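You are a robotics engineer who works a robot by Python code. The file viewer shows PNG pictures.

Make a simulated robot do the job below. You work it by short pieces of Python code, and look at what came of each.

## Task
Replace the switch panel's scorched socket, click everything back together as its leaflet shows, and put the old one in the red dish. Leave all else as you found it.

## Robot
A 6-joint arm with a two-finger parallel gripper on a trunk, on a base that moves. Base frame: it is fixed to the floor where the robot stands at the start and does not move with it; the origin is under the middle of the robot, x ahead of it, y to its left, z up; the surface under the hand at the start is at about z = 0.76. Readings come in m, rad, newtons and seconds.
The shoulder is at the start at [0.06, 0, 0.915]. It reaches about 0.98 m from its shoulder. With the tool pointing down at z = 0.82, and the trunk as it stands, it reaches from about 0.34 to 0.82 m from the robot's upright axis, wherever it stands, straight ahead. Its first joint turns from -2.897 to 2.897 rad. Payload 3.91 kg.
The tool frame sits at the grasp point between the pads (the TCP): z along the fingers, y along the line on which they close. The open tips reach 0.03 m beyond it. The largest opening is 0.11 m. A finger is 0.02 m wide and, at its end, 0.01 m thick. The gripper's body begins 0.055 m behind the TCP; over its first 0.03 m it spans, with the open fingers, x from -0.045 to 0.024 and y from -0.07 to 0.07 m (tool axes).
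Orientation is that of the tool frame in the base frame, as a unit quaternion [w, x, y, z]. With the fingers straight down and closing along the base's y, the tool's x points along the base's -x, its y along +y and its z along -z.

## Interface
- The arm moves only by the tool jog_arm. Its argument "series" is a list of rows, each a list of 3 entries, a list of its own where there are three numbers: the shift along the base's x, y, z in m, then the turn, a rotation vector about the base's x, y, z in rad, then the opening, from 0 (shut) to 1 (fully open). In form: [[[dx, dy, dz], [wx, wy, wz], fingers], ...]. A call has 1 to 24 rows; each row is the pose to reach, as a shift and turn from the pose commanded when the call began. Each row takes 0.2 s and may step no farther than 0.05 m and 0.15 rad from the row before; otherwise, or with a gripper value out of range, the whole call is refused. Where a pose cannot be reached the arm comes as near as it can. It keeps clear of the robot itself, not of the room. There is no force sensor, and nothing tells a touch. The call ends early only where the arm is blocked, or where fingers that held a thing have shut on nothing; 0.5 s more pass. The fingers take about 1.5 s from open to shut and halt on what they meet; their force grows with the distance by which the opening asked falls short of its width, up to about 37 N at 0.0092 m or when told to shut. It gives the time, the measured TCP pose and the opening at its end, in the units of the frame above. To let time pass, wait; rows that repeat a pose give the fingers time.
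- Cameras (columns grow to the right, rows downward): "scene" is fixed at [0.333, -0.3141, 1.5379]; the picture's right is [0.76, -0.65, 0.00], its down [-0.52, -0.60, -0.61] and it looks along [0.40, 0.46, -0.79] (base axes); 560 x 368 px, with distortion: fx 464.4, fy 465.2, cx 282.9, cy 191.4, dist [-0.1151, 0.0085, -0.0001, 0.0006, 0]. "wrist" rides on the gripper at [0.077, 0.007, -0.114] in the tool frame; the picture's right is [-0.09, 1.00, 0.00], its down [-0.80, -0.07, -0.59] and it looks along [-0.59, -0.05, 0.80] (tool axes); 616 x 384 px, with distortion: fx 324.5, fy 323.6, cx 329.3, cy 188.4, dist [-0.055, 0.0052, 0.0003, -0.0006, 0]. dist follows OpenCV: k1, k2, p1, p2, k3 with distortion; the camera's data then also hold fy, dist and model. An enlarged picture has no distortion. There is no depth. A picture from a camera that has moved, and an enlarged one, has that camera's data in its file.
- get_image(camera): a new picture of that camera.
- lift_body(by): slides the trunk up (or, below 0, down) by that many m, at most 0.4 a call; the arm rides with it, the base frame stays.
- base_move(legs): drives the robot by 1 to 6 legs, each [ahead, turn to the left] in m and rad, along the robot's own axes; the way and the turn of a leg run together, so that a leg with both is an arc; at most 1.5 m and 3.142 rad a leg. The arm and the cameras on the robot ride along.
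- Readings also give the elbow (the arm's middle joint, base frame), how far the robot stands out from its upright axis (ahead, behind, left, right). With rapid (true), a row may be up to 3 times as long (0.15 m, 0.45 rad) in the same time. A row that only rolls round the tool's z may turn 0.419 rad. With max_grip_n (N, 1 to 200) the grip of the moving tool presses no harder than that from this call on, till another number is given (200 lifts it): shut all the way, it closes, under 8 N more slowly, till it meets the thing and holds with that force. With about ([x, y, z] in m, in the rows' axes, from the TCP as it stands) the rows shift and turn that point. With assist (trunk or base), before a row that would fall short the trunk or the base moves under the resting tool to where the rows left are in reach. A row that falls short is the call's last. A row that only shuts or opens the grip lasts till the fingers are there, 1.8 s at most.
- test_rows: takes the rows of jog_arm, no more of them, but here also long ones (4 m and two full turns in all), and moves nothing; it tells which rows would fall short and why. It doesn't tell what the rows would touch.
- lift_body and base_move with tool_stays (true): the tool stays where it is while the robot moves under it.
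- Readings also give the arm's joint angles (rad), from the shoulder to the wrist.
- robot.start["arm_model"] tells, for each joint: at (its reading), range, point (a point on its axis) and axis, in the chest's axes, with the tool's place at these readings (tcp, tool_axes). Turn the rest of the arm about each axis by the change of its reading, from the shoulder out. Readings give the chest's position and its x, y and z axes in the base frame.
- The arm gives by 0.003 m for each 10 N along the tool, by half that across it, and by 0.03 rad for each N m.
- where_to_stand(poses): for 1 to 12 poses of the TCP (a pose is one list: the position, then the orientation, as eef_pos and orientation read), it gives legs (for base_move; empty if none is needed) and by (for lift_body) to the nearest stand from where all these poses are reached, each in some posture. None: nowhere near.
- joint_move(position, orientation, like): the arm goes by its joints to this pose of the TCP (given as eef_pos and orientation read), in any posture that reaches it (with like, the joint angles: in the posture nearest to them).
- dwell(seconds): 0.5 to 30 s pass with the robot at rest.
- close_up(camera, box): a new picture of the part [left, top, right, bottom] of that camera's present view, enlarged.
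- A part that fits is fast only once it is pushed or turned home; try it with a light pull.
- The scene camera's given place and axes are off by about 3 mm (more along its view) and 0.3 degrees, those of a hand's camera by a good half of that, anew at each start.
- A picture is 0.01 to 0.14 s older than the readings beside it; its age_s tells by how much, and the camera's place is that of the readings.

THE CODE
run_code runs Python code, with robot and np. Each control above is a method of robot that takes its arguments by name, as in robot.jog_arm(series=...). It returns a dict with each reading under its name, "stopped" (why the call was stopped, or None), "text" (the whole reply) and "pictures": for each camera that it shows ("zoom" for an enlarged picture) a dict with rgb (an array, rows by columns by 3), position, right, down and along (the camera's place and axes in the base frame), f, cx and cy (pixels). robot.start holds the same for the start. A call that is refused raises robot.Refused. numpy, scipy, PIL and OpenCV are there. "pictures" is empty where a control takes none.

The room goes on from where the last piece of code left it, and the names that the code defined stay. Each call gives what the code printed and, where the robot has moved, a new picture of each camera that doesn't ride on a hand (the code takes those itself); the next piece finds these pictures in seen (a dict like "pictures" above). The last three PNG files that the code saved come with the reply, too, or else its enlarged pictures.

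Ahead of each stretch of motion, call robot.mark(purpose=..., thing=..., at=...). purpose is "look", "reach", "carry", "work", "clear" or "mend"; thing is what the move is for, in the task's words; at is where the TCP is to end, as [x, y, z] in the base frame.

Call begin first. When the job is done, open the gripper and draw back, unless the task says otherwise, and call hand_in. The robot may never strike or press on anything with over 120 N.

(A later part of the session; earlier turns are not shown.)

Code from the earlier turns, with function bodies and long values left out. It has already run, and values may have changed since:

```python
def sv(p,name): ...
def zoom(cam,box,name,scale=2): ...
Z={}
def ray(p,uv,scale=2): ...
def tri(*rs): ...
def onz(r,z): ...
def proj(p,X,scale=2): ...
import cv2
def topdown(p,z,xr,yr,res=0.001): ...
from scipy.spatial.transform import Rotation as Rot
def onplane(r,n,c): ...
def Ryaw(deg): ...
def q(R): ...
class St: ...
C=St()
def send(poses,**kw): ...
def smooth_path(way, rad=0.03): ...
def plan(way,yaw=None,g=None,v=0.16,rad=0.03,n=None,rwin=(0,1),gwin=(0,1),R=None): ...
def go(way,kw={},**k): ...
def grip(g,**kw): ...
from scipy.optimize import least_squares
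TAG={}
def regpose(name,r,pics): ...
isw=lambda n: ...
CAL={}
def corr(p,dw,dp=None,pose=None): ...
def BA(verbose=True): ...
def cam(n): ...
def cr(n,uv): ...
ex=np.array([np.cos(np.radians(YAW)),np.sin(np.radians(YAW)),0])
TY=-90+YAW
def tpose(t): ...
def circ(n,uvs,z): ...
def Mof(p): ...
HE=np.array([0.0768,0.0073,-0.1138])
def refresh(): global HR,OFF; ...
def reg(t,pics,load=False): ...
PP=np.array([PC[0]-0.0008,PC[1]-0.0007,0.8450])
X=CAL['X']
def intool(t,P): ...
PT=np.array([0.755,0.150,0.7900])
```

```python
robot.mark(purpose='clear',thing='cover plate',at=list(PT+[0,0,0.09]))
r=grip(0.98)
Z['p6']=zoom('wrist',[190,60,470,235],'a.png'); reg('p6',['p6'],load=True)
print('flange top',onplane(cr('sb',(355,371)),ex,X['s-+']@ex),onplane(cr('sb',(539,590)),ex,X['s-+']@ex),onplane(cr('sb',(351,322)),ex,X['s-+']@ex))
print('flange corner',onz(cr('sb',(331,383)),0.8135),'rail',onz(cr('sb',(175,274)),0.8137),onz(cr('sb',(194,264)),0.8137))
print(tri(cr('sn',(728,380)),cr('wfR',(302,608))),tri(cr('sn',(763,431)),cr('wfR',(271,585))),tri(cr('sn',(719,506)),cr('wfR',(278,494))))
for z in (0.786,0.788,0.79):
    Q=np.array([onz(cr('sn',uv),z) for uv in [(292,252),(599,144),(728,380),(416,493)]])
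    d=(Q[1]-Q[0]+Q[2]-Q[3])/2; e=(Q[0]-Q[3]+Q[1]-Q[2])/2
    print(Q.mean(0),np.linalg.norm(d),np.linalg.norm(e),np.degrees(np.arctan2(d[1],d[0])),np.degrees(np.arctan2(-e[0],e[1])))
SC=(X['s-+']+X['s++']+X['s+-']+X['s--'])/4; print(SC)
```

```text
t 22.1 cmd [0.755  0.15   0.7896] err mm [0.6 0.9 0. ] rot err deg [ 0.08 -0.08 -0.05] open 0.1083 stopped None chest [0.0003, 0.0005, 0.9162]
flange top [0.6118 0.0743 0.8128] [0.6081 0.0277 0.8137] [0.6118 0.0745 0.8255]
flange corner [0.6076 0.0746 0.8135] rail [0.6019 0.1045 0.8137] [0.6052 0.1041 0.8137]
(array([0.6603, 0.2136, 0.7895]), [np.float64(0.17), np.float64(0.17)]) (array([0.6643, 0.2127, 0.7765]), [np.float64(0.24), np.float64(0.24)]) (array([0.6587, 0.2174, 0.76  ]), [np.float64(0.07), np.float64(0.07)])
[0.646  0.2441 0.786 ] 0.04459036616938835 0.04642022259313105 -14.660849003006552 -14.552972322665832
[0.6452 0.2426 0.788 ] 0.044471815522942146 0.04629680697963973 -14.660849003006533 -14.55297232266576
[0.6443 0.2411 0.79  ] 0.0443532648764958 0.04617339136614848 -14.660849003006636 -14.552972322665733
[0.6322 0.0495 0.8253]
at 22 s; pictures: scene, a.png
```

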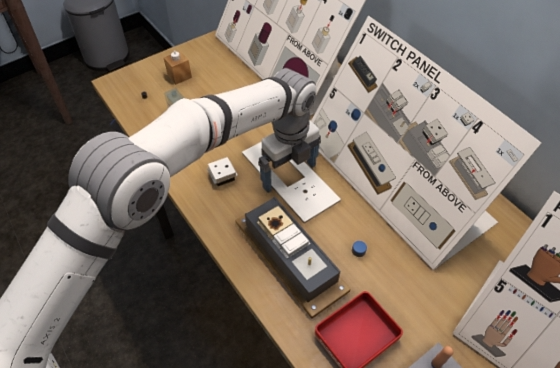

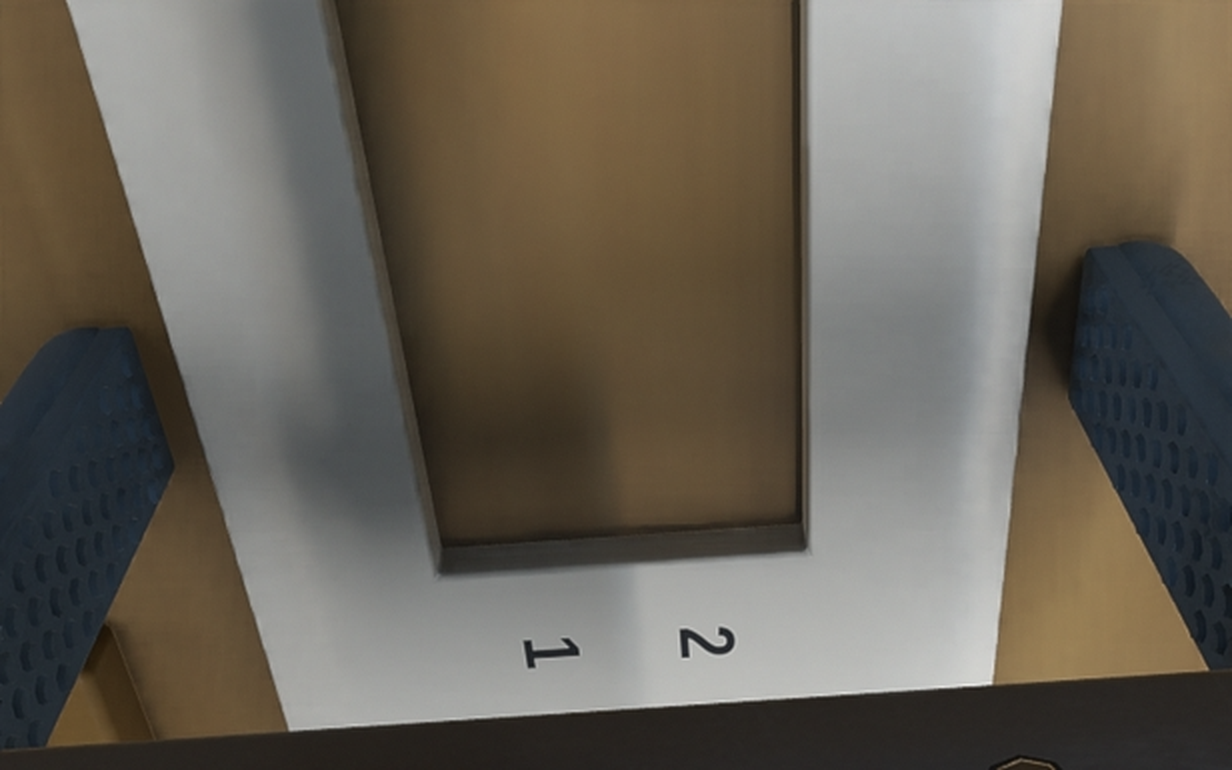

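```python
PS=np.array([SC[0]-0.0007,SC[1]-0.0008,0.8460])
robot.mark(purpose='reach',thing='scorched socket',at=list(PS))
r=go([[PT[0],PT[1],0.895],[PS[0],PS[1],0.895],PS],g=0.56,gwin=(0.15,0.7),v=0.15,rad=0.033)
BOXS=[215,45,445,195]
Z['o1']=zoom('wrist',BOXS,'a.png'); reg('o1',['o1'])
```

```text
t 25.2 cmd [0.6315 0.0487 0.846 ] err mm [0.7 0.5 0.3] rot err deg [-0.08 -0.08 -0.05] open 0.0628 stopped None chest [0.0004, 0.0006, 0.9162]
at 25 s; pictures: scene, a.png
```

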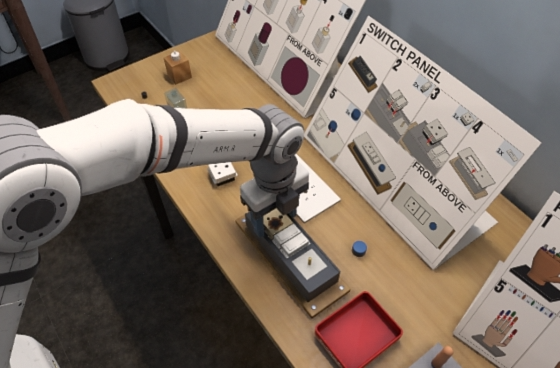

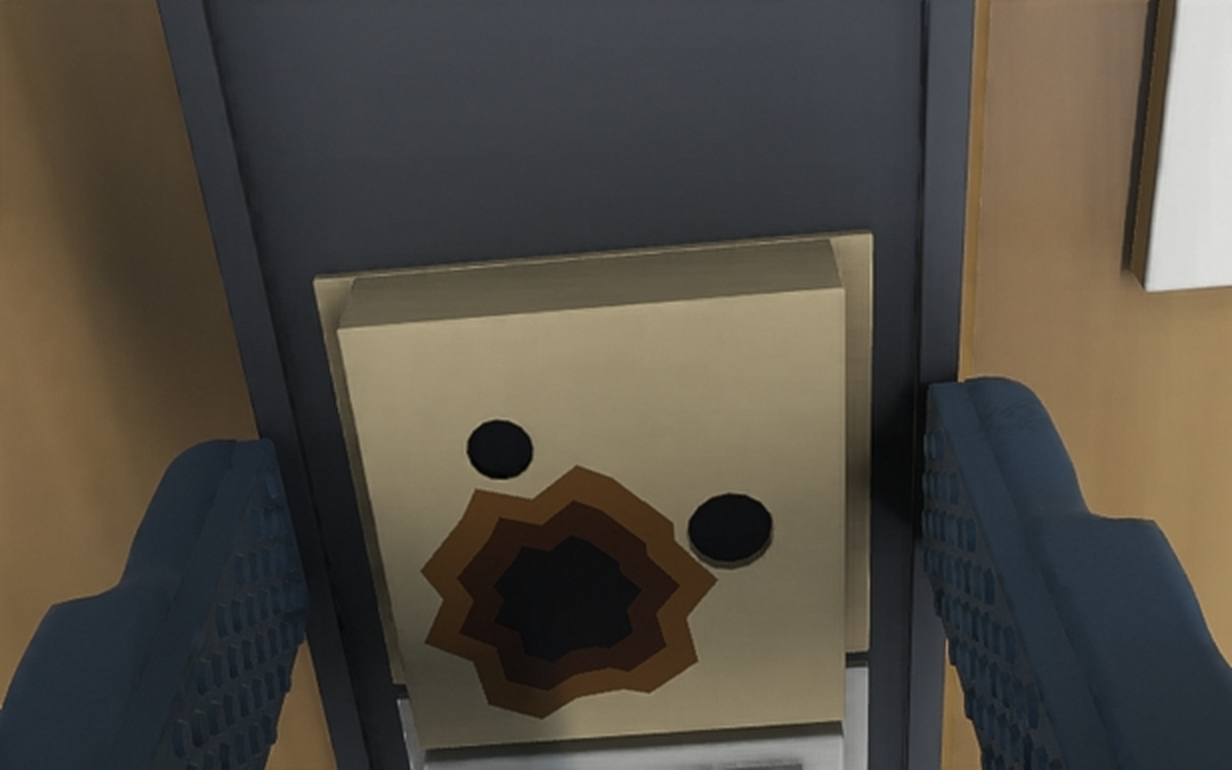

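```python
Q=np.array([intool('o1',onz(cr('o1',uv),0.8253)) for uv in [(338,329),(843,287),(842,720),(425,750)]]); print(Q,Q.mean(0))
assert np.abs(Q.mean(0)[:2]).max()<0.0012
r=grip(0.25)
Z['o2']=zoom('wrist',BOXS,'a.png'); reg('o2',['o2'])
robot.mark(purpose='work',thing='pull the scorched socket out',at=list(PS+[0,0,0.05]))
r=go(PS+[0,0,0.05],v=0.045)
Z['o3']=zoom('wrist',BOXS,'b.png'); reg('o3',['o3'])
Z['sd']=zoom('scene',[300,280,420,368],'c.png')
```

```text
[[ 0.0236 -0.0214  0.0209]
 [ 0.0236  0.0226  0.0209]
 [-0.0226  0.0224  0.021 ]
 [-0.0227 -0.021   0.0209]] [0.0005 0.0006 0.0209]
t 26.2 cmd [0.6315 0.0487 0.846 ] err mm [1.1 1.2 0.1] rot err deg [-0.17 -0.16 -0.05] open 0.0434 stopped None chest [0.0005, 0.0005, 0.9162]
t 28.2 cmd [0.6315 0.0487 0.896 ] err mm [0.4 1.7 1. ] rot err deg [-0.08 -0.08 -0.05] open 0.0434 stopped None chest [0.0004, 0.0005, 0.9162]
at 28 s; pictures: scene, a.png, b.png, c.png
```

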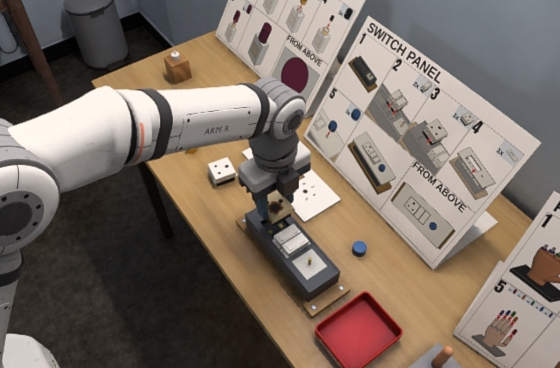

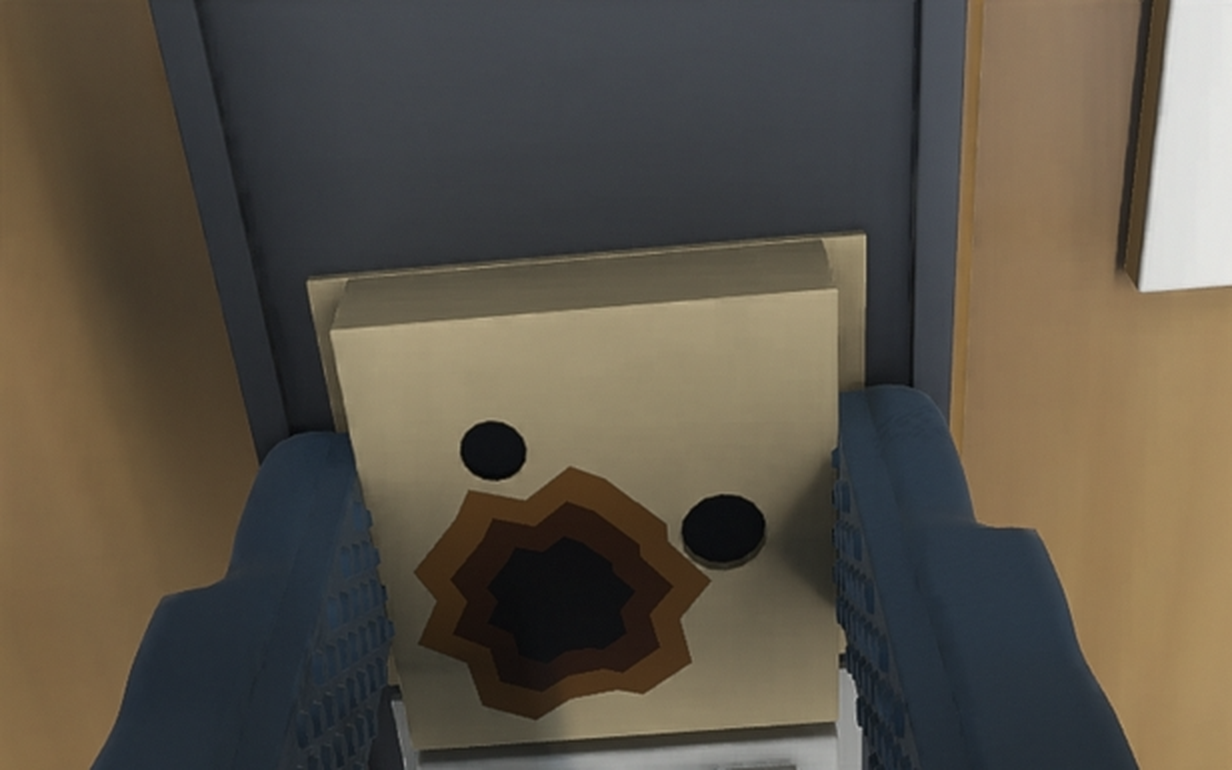

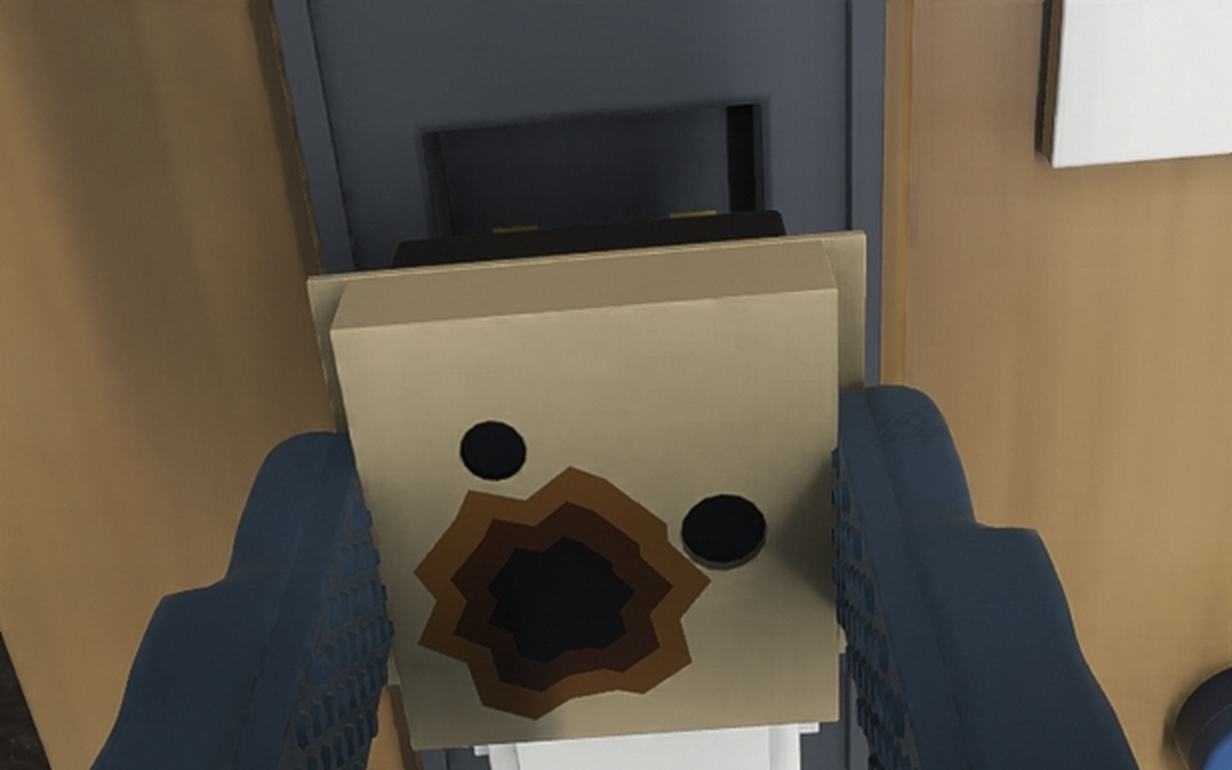

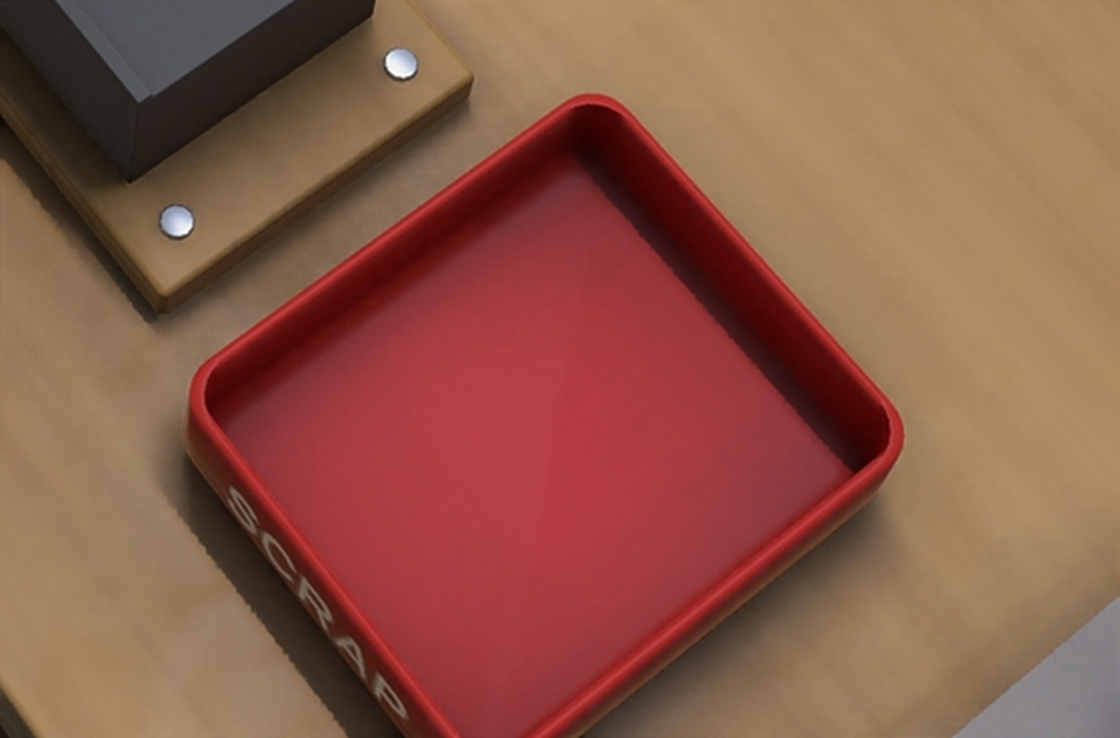

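```python
for z in (0.78,0.785,0.79):
    print(z,[onz(cr('sd',uv),z)[:2] for uv in [(195,385),(596,100),(900,435)]],[onz(cr('h1b',uv),z)[:2] for uv in [(265,603),(1020,558)]])
for z in (0.761,0.763,0.765): print(z,onz(cr('sd',(572,148)),z),onz(cr('sd',(228,428)),z))
```

```text
0.78 [array([ 0.5633, -0.1373]), array([ 0.6742, -0.1475]), array([ 0.6675, -0.2402])] [array([ 0.5583, -0.1441]), array([ 0.6734, -0.1542])]
0.785 [array([ 0.5617, -0.1384]), array([ 0.672 , -0.1487]), array([ 0.6653, -0.2407])] [array([ 0.5598, -0.1409]), array([ 0.6727, -0.1508])]
0.79 [array([ 0.5602, -0.1396]), array([ 0.6698, -0.1498]), array([ 0.6631, -0.2412])] [array([ 0.5614, -0.1377]), array([ 0.6721, -0.1474])]
0.761 [ 0.6702 -0.1478  0.761 ] [ 0.5679 -0.1442  0.761 ]
0.763 [ 0.6694 -0.1482  0.763 ] [ 0.5673 -0.1447  0.763 ]
0.765 [ 0.6685 -0.1487  0.765 ] [ 0.5667 -0.1451  0.765 ]
at 28 s; pictures: none, as the robot has not moved
```

```python
PD=np.array([0.6118,-0.188,0.8135])
robot.mark(purpose='carry',thing='scorched socket, into the red dish',at=list(PD))
r=go([[0.629,0.02,0.912],[PD[0],PD[1],0.912],PD],v=0.15,rad=0.035)
Z['d1']=zoom('wrist',BOXS,'a.png'); reg('d1',['d1'],load=True)
Z['sp']=zoom('scene',[240,192,310,250],'b.png')
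Z['sd2']=zoom('scene',[300,280,420,368],'c.png')
```

```text
t 31.6 cmd [ 0.6118 -0.188   0.8135] err mm [ 0.1  0.7 -0.1] rot err deg [-0.08 -0.08 -0.05] open 0.0434 stopped None chest [0.0004, 0.0005, 0.9162]
at 32 s; pictures: scene, a.png, b.png, c.png
```

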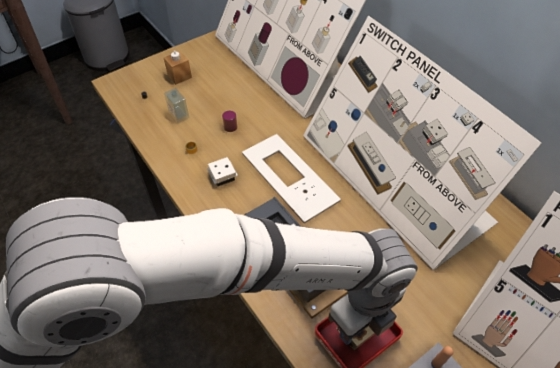

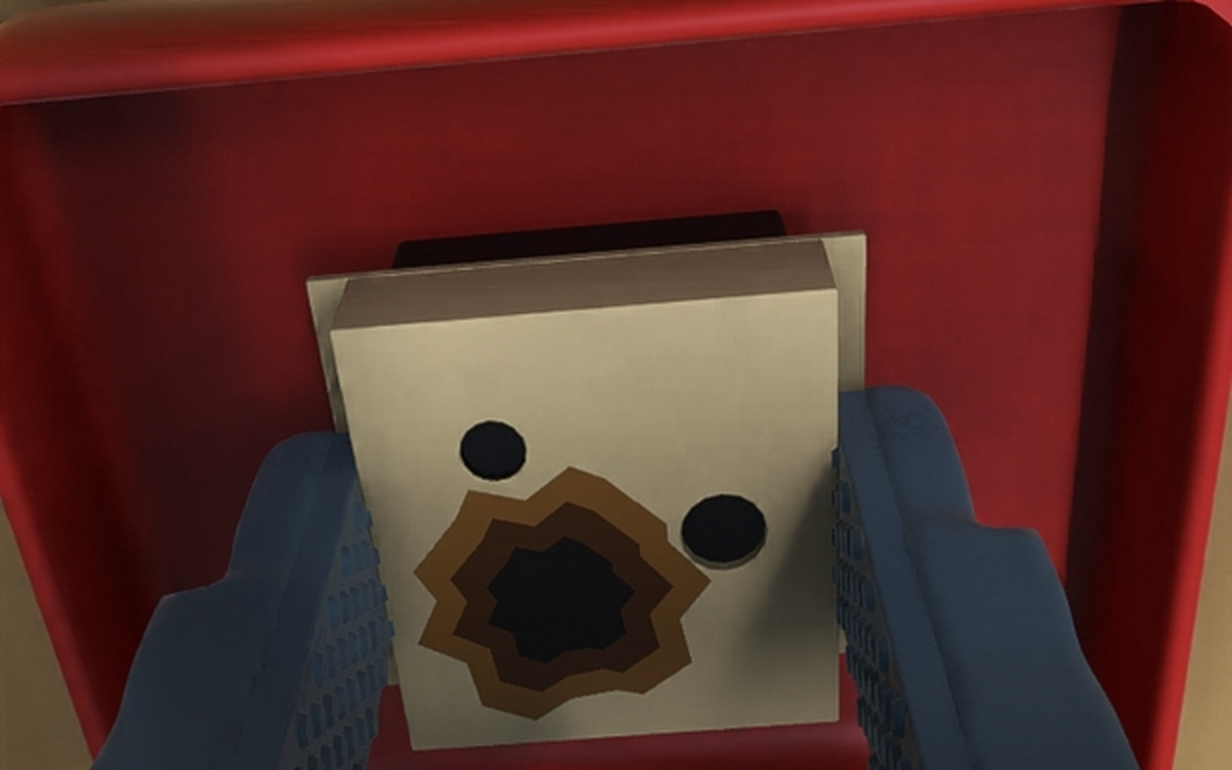

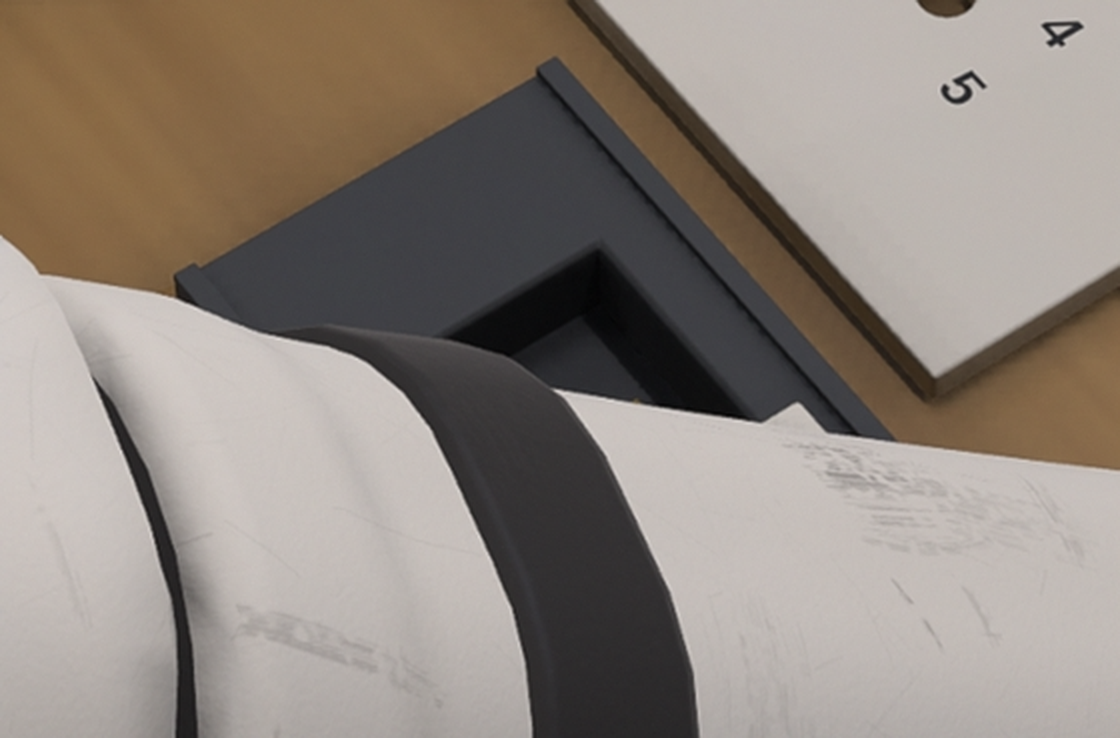

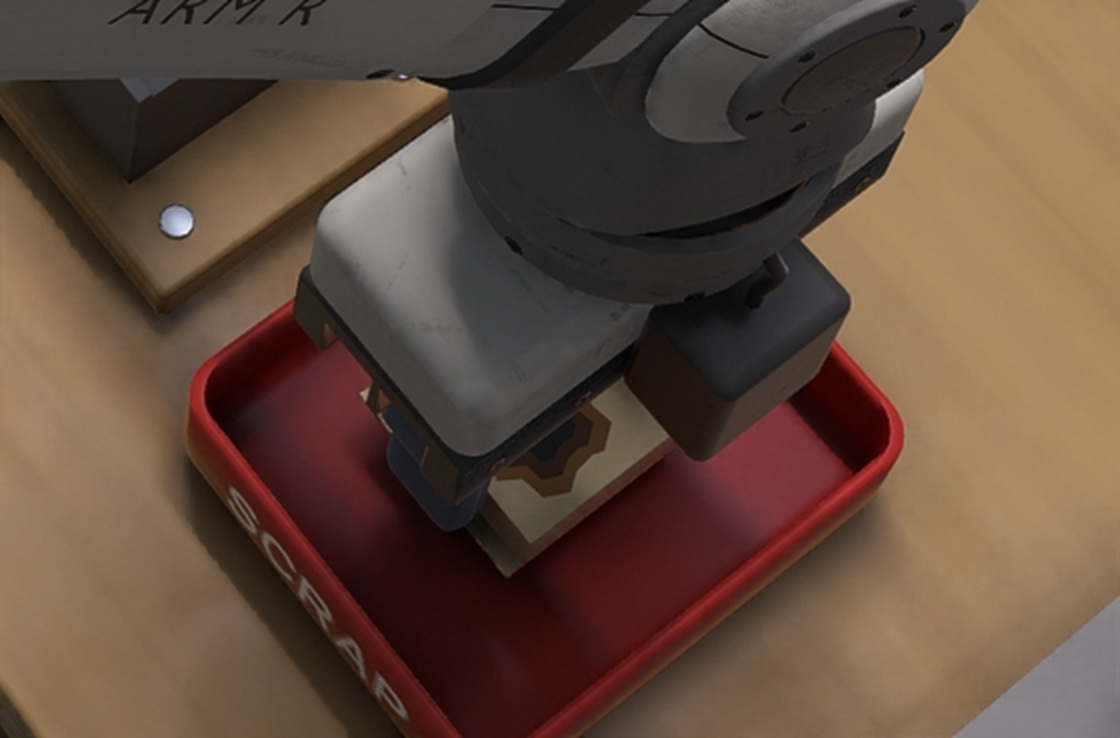

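```python
robot.mark(purpose='clear',thing='scorched socket in the red dish',at=list(PD+[0,0,0.08]))
r=grip(0.58)
Z['d2']=zoom('wrist',BOXS,'a.png'); reg('d2',['d2'])
PN=np.array([0.6440,0.2407,0.8102])
robot.mark(purpose='reach',thing='new socket',at=list(PN))
r=go([[PD[0],PD[1],0.90],[PN[0],PN[1],0.90],PN+[0,0,0.014]],yaw=-104.6,rwin=(0.15,0.85),v=0.22,rad=0.04)
Z['n1']=zoom('wrist',BOXS,'b.png'); reg('n1',['n1'])
Z['sp']=zoom('scene',[235,190,345,300],'c.png')
```

```text
t 32.4 cmd [ 0.6118 -0.188   0.8135] err mm [-0.7 -1.   0. ] rot err deg [-0.08 -0.08 -0.05] open 0.0637 stopped None chest [0.0004, 0.0005, 0.9162]
t 36.4 cmd [0.644  0.2407 0.8242] err mm [ 1.1  2.  -0.3] rot err deg [-0.18 -0.14  0.22] open 0.0637 stopped None chest [0.0005, 0.0006, 0.9162]
at 36 s; pictures: scene, a.png, b.png, c.png
```

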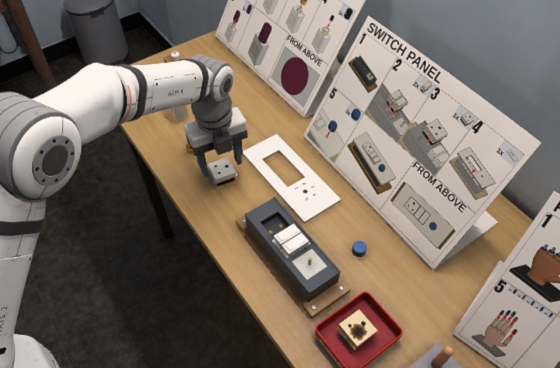

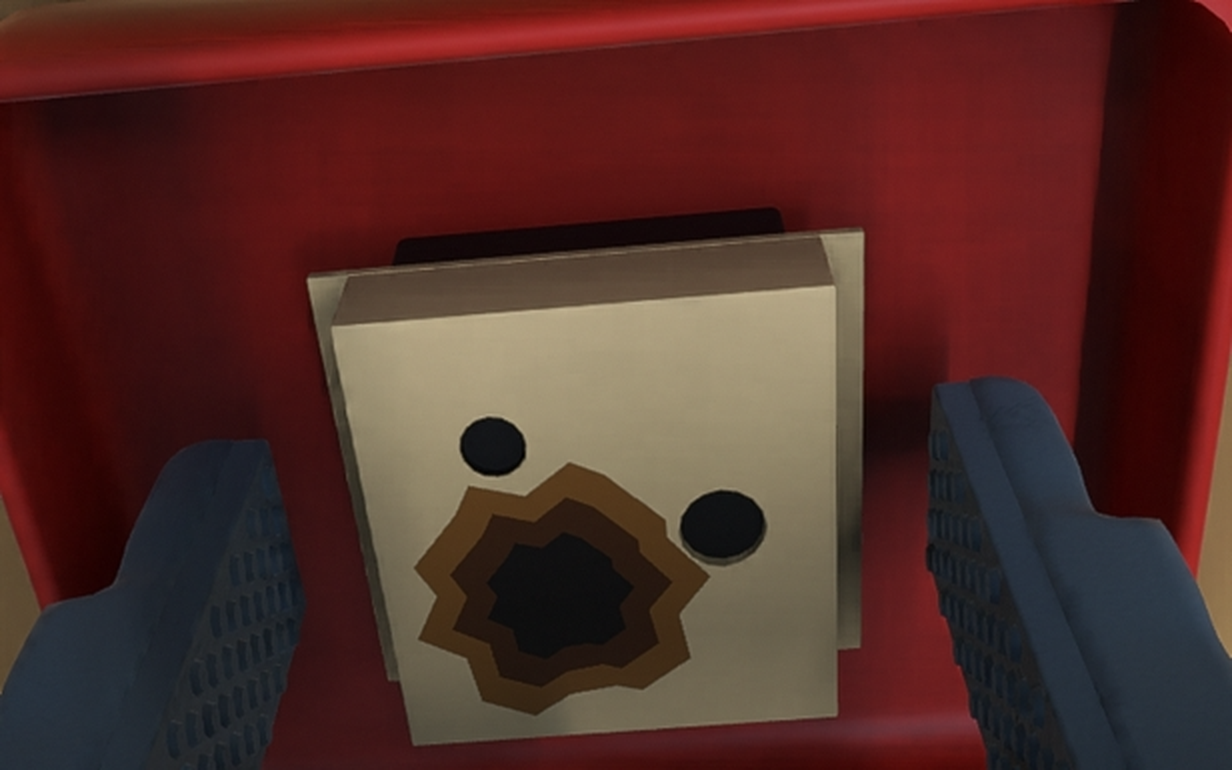

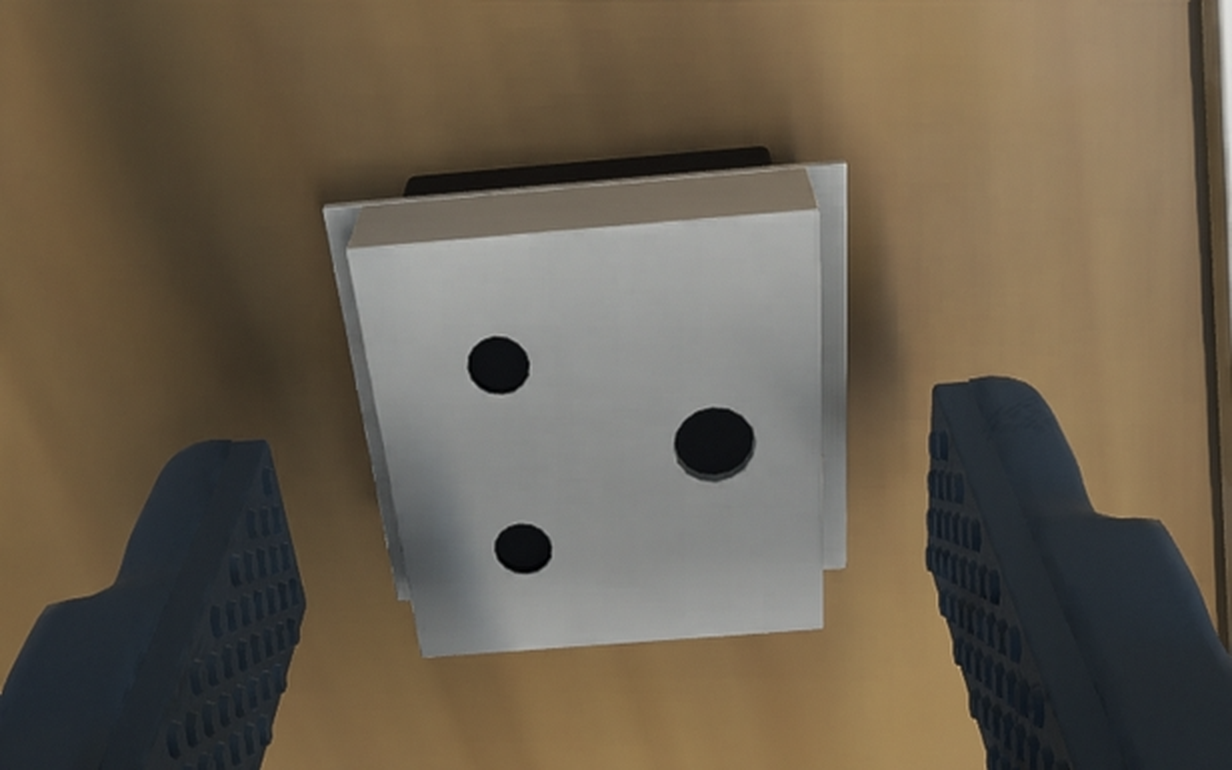

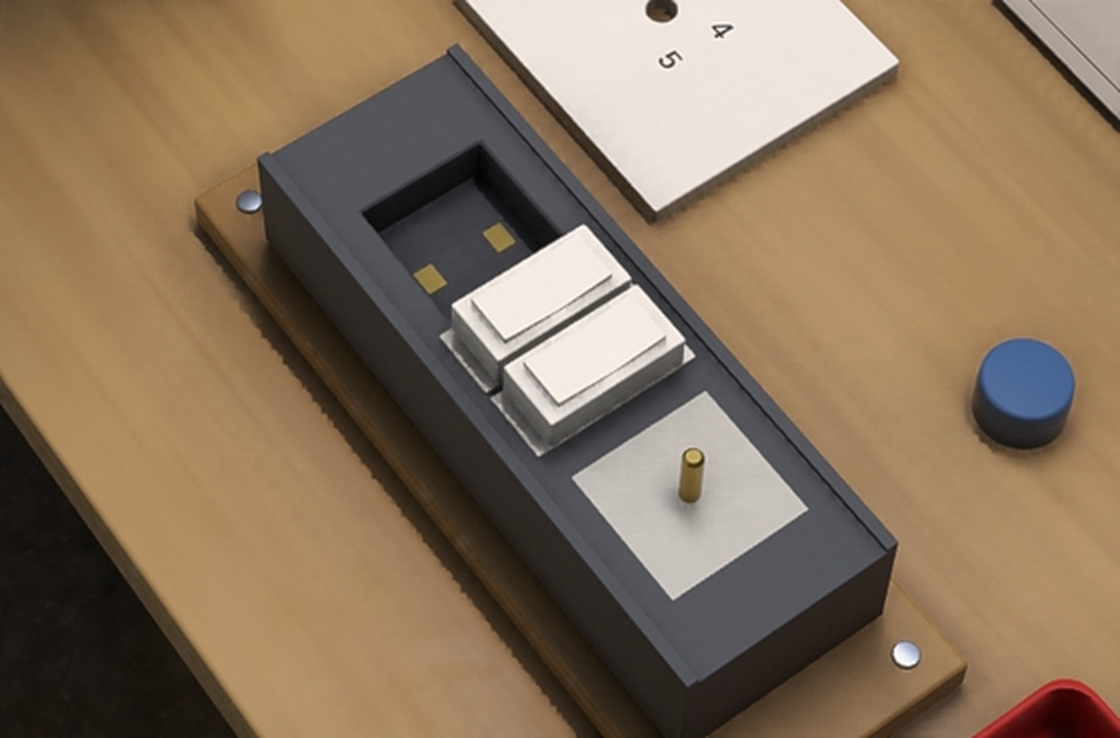

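```python
def toolcam(n):
    A=HR.as_matrix(); p=dict(Z[n]); p.update(position=HE.copy(),right=A[:,0],down=A[:,1],along=A[:,2]); return corr(p,CAL['dw'])
def fitrect(n,uvs,a=0.02315,b=0.0219):
    c=toolcam(n); M=np.array([[a,-b,0],[a,b,0],[-a,b,0],[-a,-b,0]])
    f=lambda x: np.concatenate([proj(c,x[:3]+Rot.from_euler('z',x[3]).apply(m))-uv for m,uv in zip(M,uvs)])
    s=least_squares(f,[0,0,0.02,0],x_scale=1e-3); return s.x[:3],np.degrees(s.x[3]),np.abs(s.fun).max()
fo1=fitrect('o1',[(338,329),(843,287),(842,720),(425,750)]); fo3=fitrect('o3',[(331,331),(836,288),(838,720),(413,750)]); fn=fitrect('n1',[(347,249),(818,208),(823,628),(424,657)])
print(fo1,fo3,fn,sep='\n')
```

```text
(array([0.0005, 0.0006, 0.021 ]), np.float64(-0.08574147686864494), np.float64(2.1884510594194353))
(array([ 0.0006, -0.0001,  0.0206]), np.float64(0.045536740795349945), np.float64(2.099696874310439))
(array([ 0.0027, -0.0001,  0.0349]), np.float64(-0.02537768455349285), np.float64(1.0508932329869367))
at 36 s; pictures: none, as the robot has not moved
```

```python
PN=C.p+C.R.apply(fn[0]-np.array([0.0005,-0.0001,0.0208]))
r=send(plan(PN,n=3)+[(PN,C.R,0.25)])
Z['n2']=zoom('wrist',BOXS,'a.png'); reg('n2',['n2'])
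```

```text
t 38.1 cmd [0.6445 0.2428 0.8101] err mm [ 0.5  1.7 -1.1] rot err deg [-0.18 -0.14  0.22] open 0.0437 stopped None chest [0.0004, 0.0006, 0.9162]
at 38 s; pictures: scene, a.png
```

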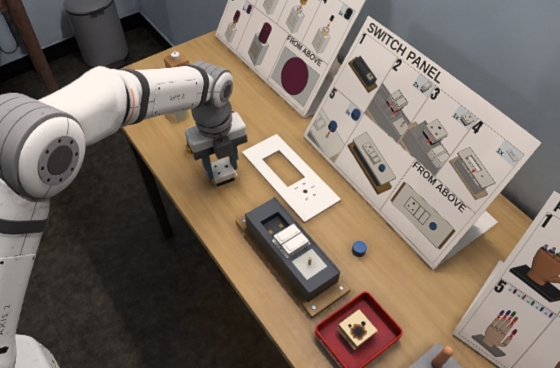

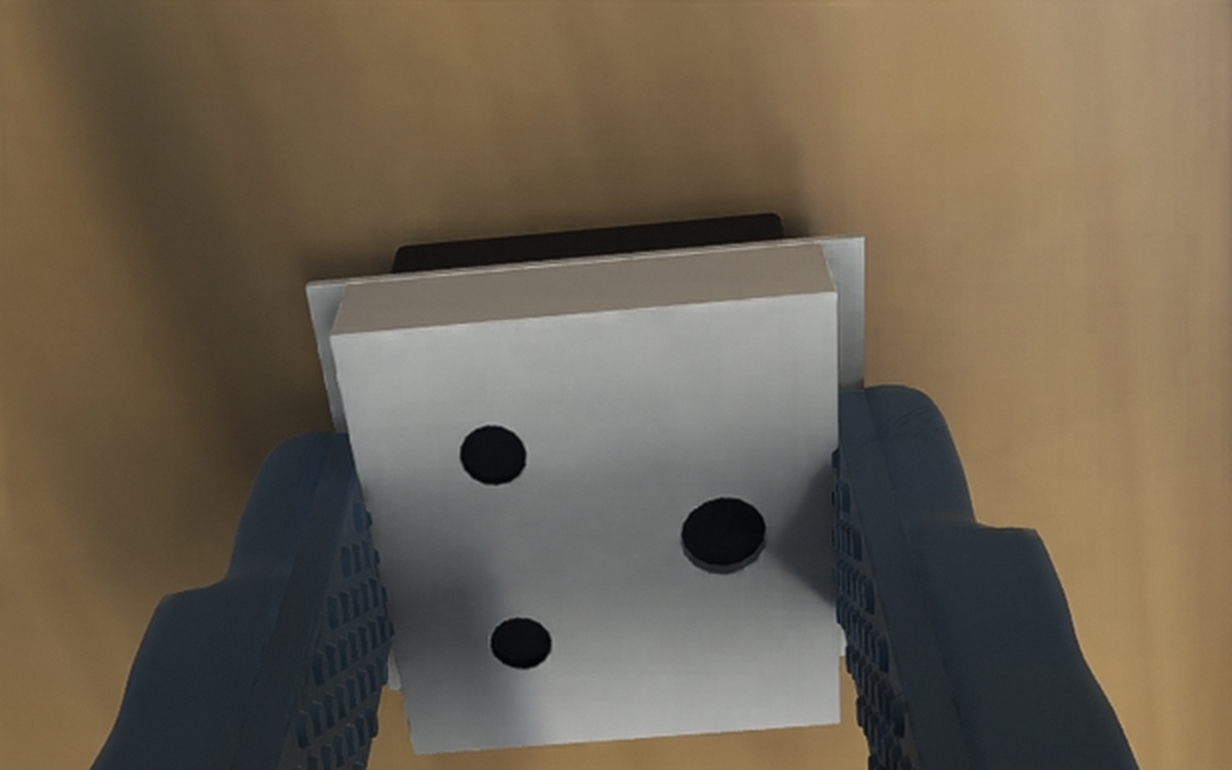

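```python
fn2=fitrect('n2',[(331,335),(836,292),(839,723),(414,753)]); print(fn2)
PS2=PS+Ryaw(TY).apply([fo1[0][0]-fn2[0][0],fo1[0][1]-fn2[0][1],0])
robot.mark(purpose='carry',thing='new socket, into the panel',at=list(PS2))
r=go([[PN[0],PN[1],0.905],[PS2[0],PS2[1],0.905],PS2+[0,0,0.021]],yaw=TY,rwin=(0.15,0.8),v=0.15,rad=[0.05,0.025])
Z['n3']=zoom('wrist',BOXS,'a.png'); reg('n3',['n3'])
Z['n3s']=zoom('scene',[240,192,310,250],'b.png')
```

```text
(array([ 0.0003, -0.0001,  0.0205]), np.float64(-0.029555558902796857), np.float64(1.9334060758270653))
t 41.4 cmd [0.6321 0.0488 0.867 ] err mm [ 0.8 -0.3  1.4] rot err deg [-0.08  0.08 -0.05] open 0.0437 stopped None chest [0.0004, 0.0005, 0.9162]
at 41 s; pictures: scene, a.png, b.png
```

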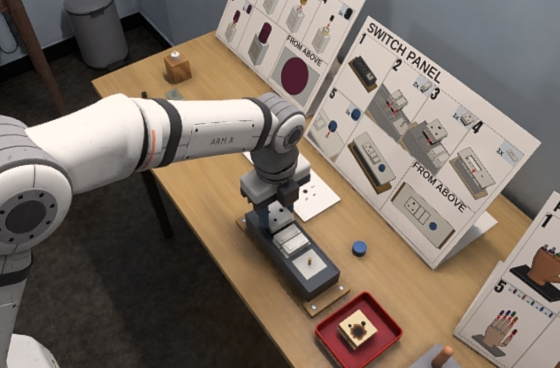

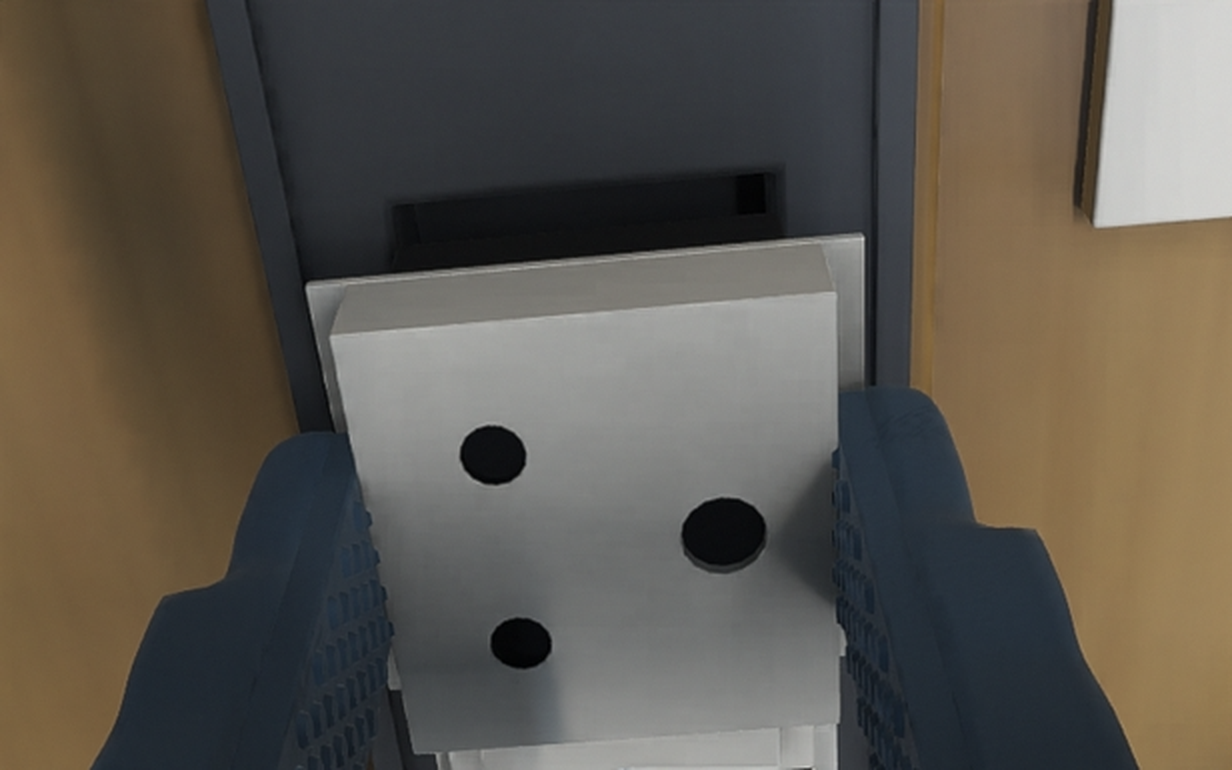

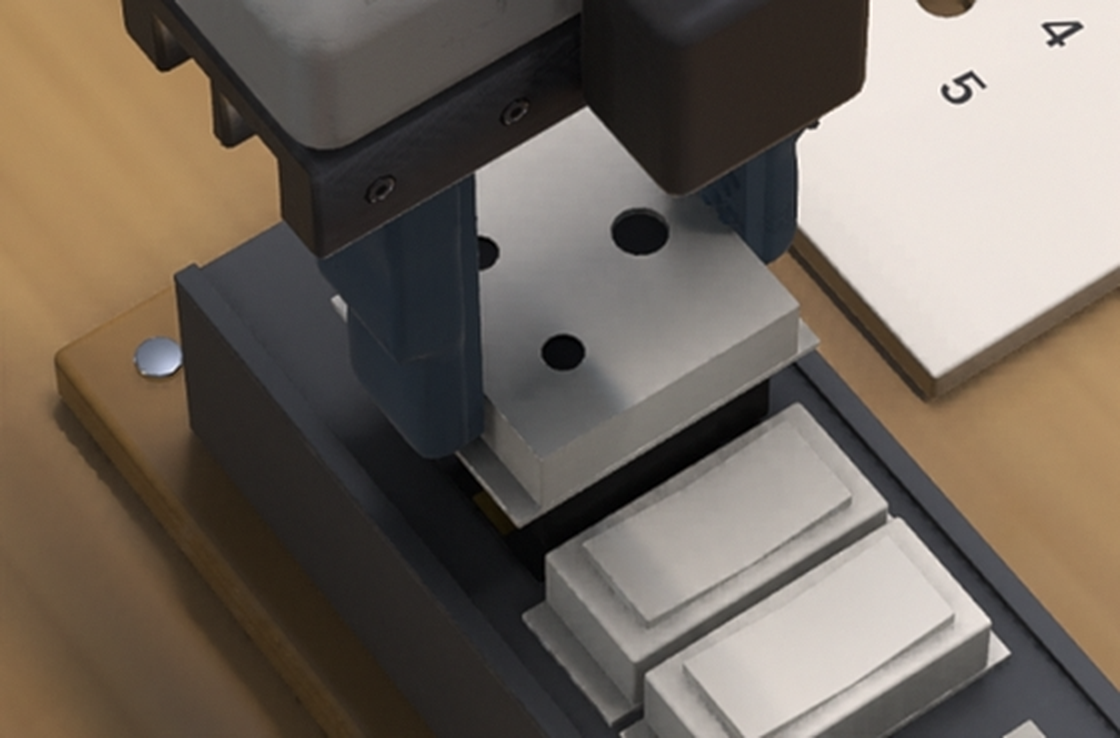

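```python
for dz in (0.0212,0.0217):
  print([np.round(1000*(onz(cr('n3s',b),0.8253+dz)-onz(cr('sb',a),0.8253))[:2],2) for a,b in [((538,545),(541,460)),((789,390),(798,304)),((634,317),(640,231))]])
def tl(n,uv,z): return onz(ray(toolcam(n),uv),z)
print(tl('o1',(1146,291),0.846-0.7665),tl('o2',(1141,292),0.846-0.7665),tl('o3',(1055,167),0.896-0.7665),tl('n3',(1095,227),0.867-0.7665))
print('pocket',tl('n3',(389,202),0.867-0.8117),tl('n3',(785,164),0.867-0.8117),tl('o3',(416,128),0.896-0.8117),tl('o3',(770,96),0.896-0.8117))
print('foot',tl('n2',(397,248),0.050),tl('n2',(780,212),0.050))
```

```text
[array([0.97, 0.08]), array([ 1.04, -0.07]), array([ 0.98, -0.17])]
[array([ 0.77, -0.16]), array([ 0.81, -0.32]), array([ 0.75, -0.44])]
[-0.0034  0.0663  0.0795] [-0.0035  0.0657  0.0795] [-0.0038  0.0659  0.1295] [-0.0026  0.0649  0.1005]
pocket [ 0.0233 -0.0209  0.0553] [0.0236 0.0205 0.0553] [ 0.0225 -0.021   0.0843] [0.0225 0.0211 0.0843]
foot [ 0.0202 -0.02    0.05  ] [0.0205 0.0194 0.05  ]
at 41 s; pictures: none, as the robot has not moved
```

```python
PS3=PS2+np.array([-0.0006,0.0006,-0.0004])
robot.mark(purpose='work',thing='click the new socket into the panel',at=list(PS3))
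r=send([(PS3+[0,0,dz],C.R,C.g) for dz in (0.019,0.016,0.012,0.008,0.004,0.001,-0.002,-0.004,-0.006)])
Z['n4']=zoom('wrist',BOXS,'a.png'); reg('n4',['n4'],load=True)
Z['n4s']=zoom('scene',[240,192,310,250],'b.png')
```

```text
t 43.3 cmd [0.6315 0.0494 0.8396] err mm [1.  0.4 7.4] rot err deg [-0.08 -0.08 -0.05] open 0.0437 stopped None chest [-0.0005, -0.0008, 0.9156]
at 43 s; pictures: scene, a.png, b.png
```

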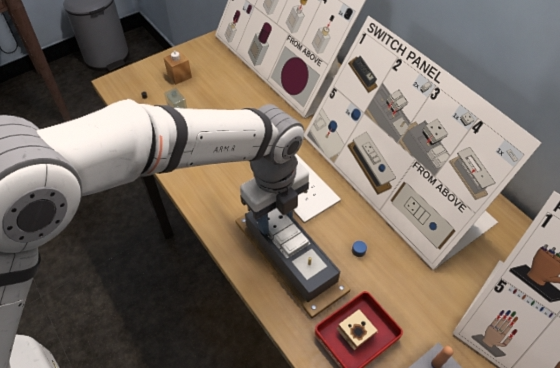

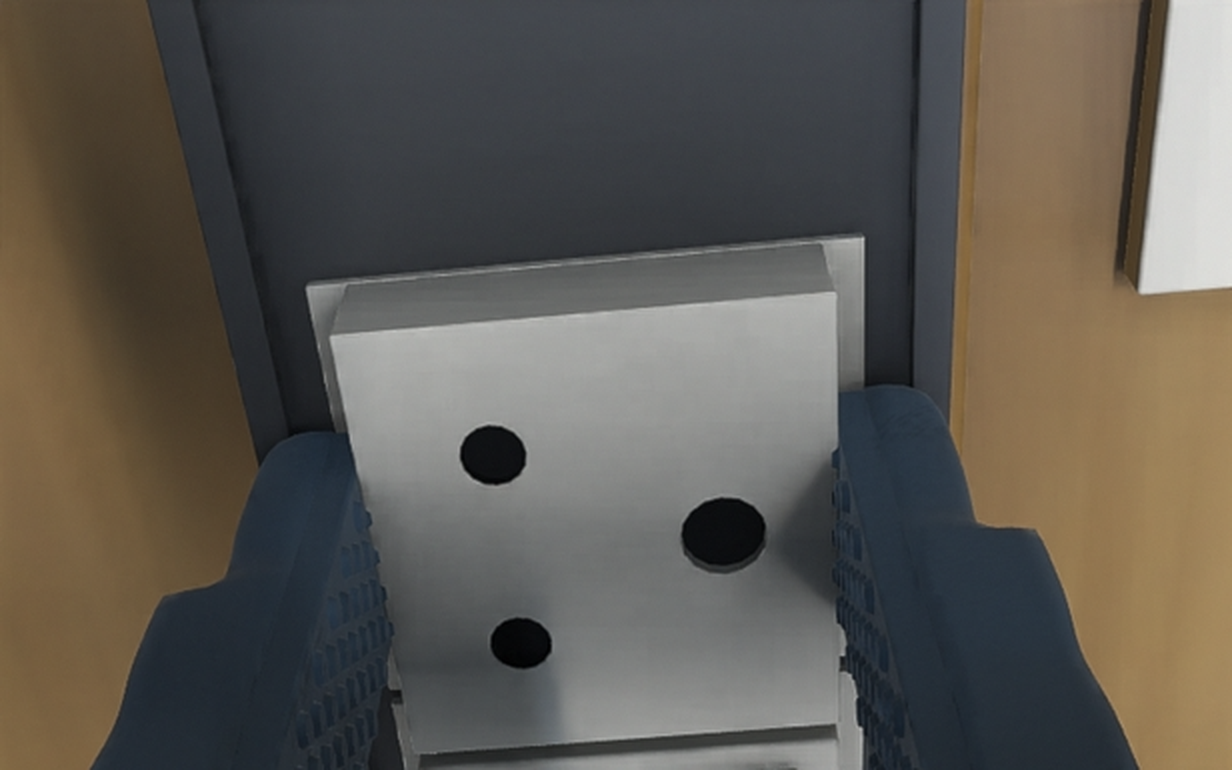

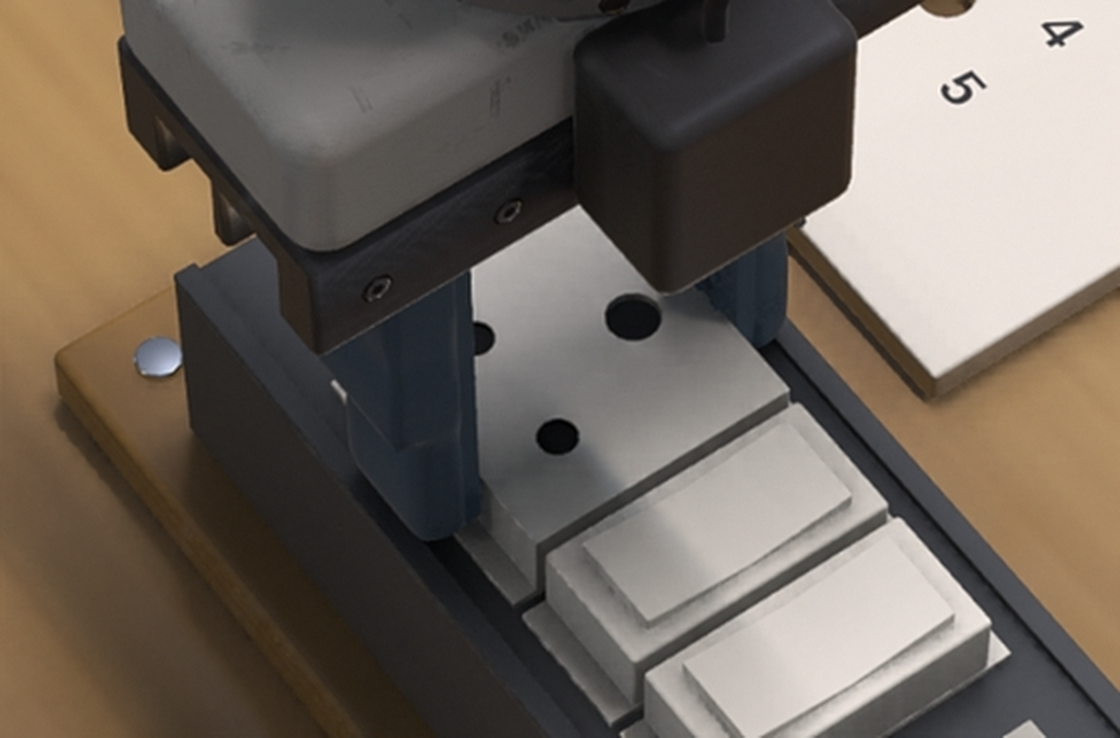

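```python
robot.mark(purpose='work',thing='light pull on the new socket',at=list(PS3+[0,0,0.0015]))
r=go(PS3+[0,0,0.0015],n=3)
Z['n5']=zoom('wrist',BOXS,'a.png'); reg('n5',['n5'],load=True)
Z['n5s']=zoom('scene',[240,192,310,250],'b.png')
def shift(a,b,c,h=30):
    # subpixel shift (2x px) of the patch round c from picture a to b
    g=lambda n: cv2.GaussianBlur(cv2.resize(cv2.cvtColor(Z[n]['rgb'],cv2.COLOR_RGB2GRAY),None,fx=2,fy=2,interpolation=cv2.INTER_CUBIC).astype('f'),(0,0),1)
    A,B=g(a),g(b); x,y=c; m=25
    Rr=cv2.matchTemplate(B[y-h-m:y+h+m,x-h-m:x+h+m],A[y-h:y+h,x-h:x+h],cv2.TM_CCOEFF_NORMED); _,mx,_,(i,j)=cv2.minMaxLoc(Rr)
    sp=lambda l,c_,r_: 0.5*(l-r_)/(l-2*c_+r_)
    try: return np.round([i-m+sp(*Rr[j,i-1:i+2]),j-m+sp(*Rr[j-1:j+2,i]),mx],2)
    except Exception: return (i-m,j-m,mx)
print(shift('n4s','n5s',(633,317),40),shift('n4s','n5s',(557,437),40),shift('n4','n5',(1141,292)))
```

```text
t 44.1 cmd [0.6315 0.0494 0.8471] err mm [ 1.1  0.4 -0.1] rot err deg [-0.08 -0.08 -0.05] open 0.0437 stopped None chest [0.0004, 0.0, 0.9149]
[0.05 0.   1.  ] [ 0.04 -0.04  1.  ] [0.28 0.07 1.  ]
at 44 s; pictures: scene, a.png, b.png
```

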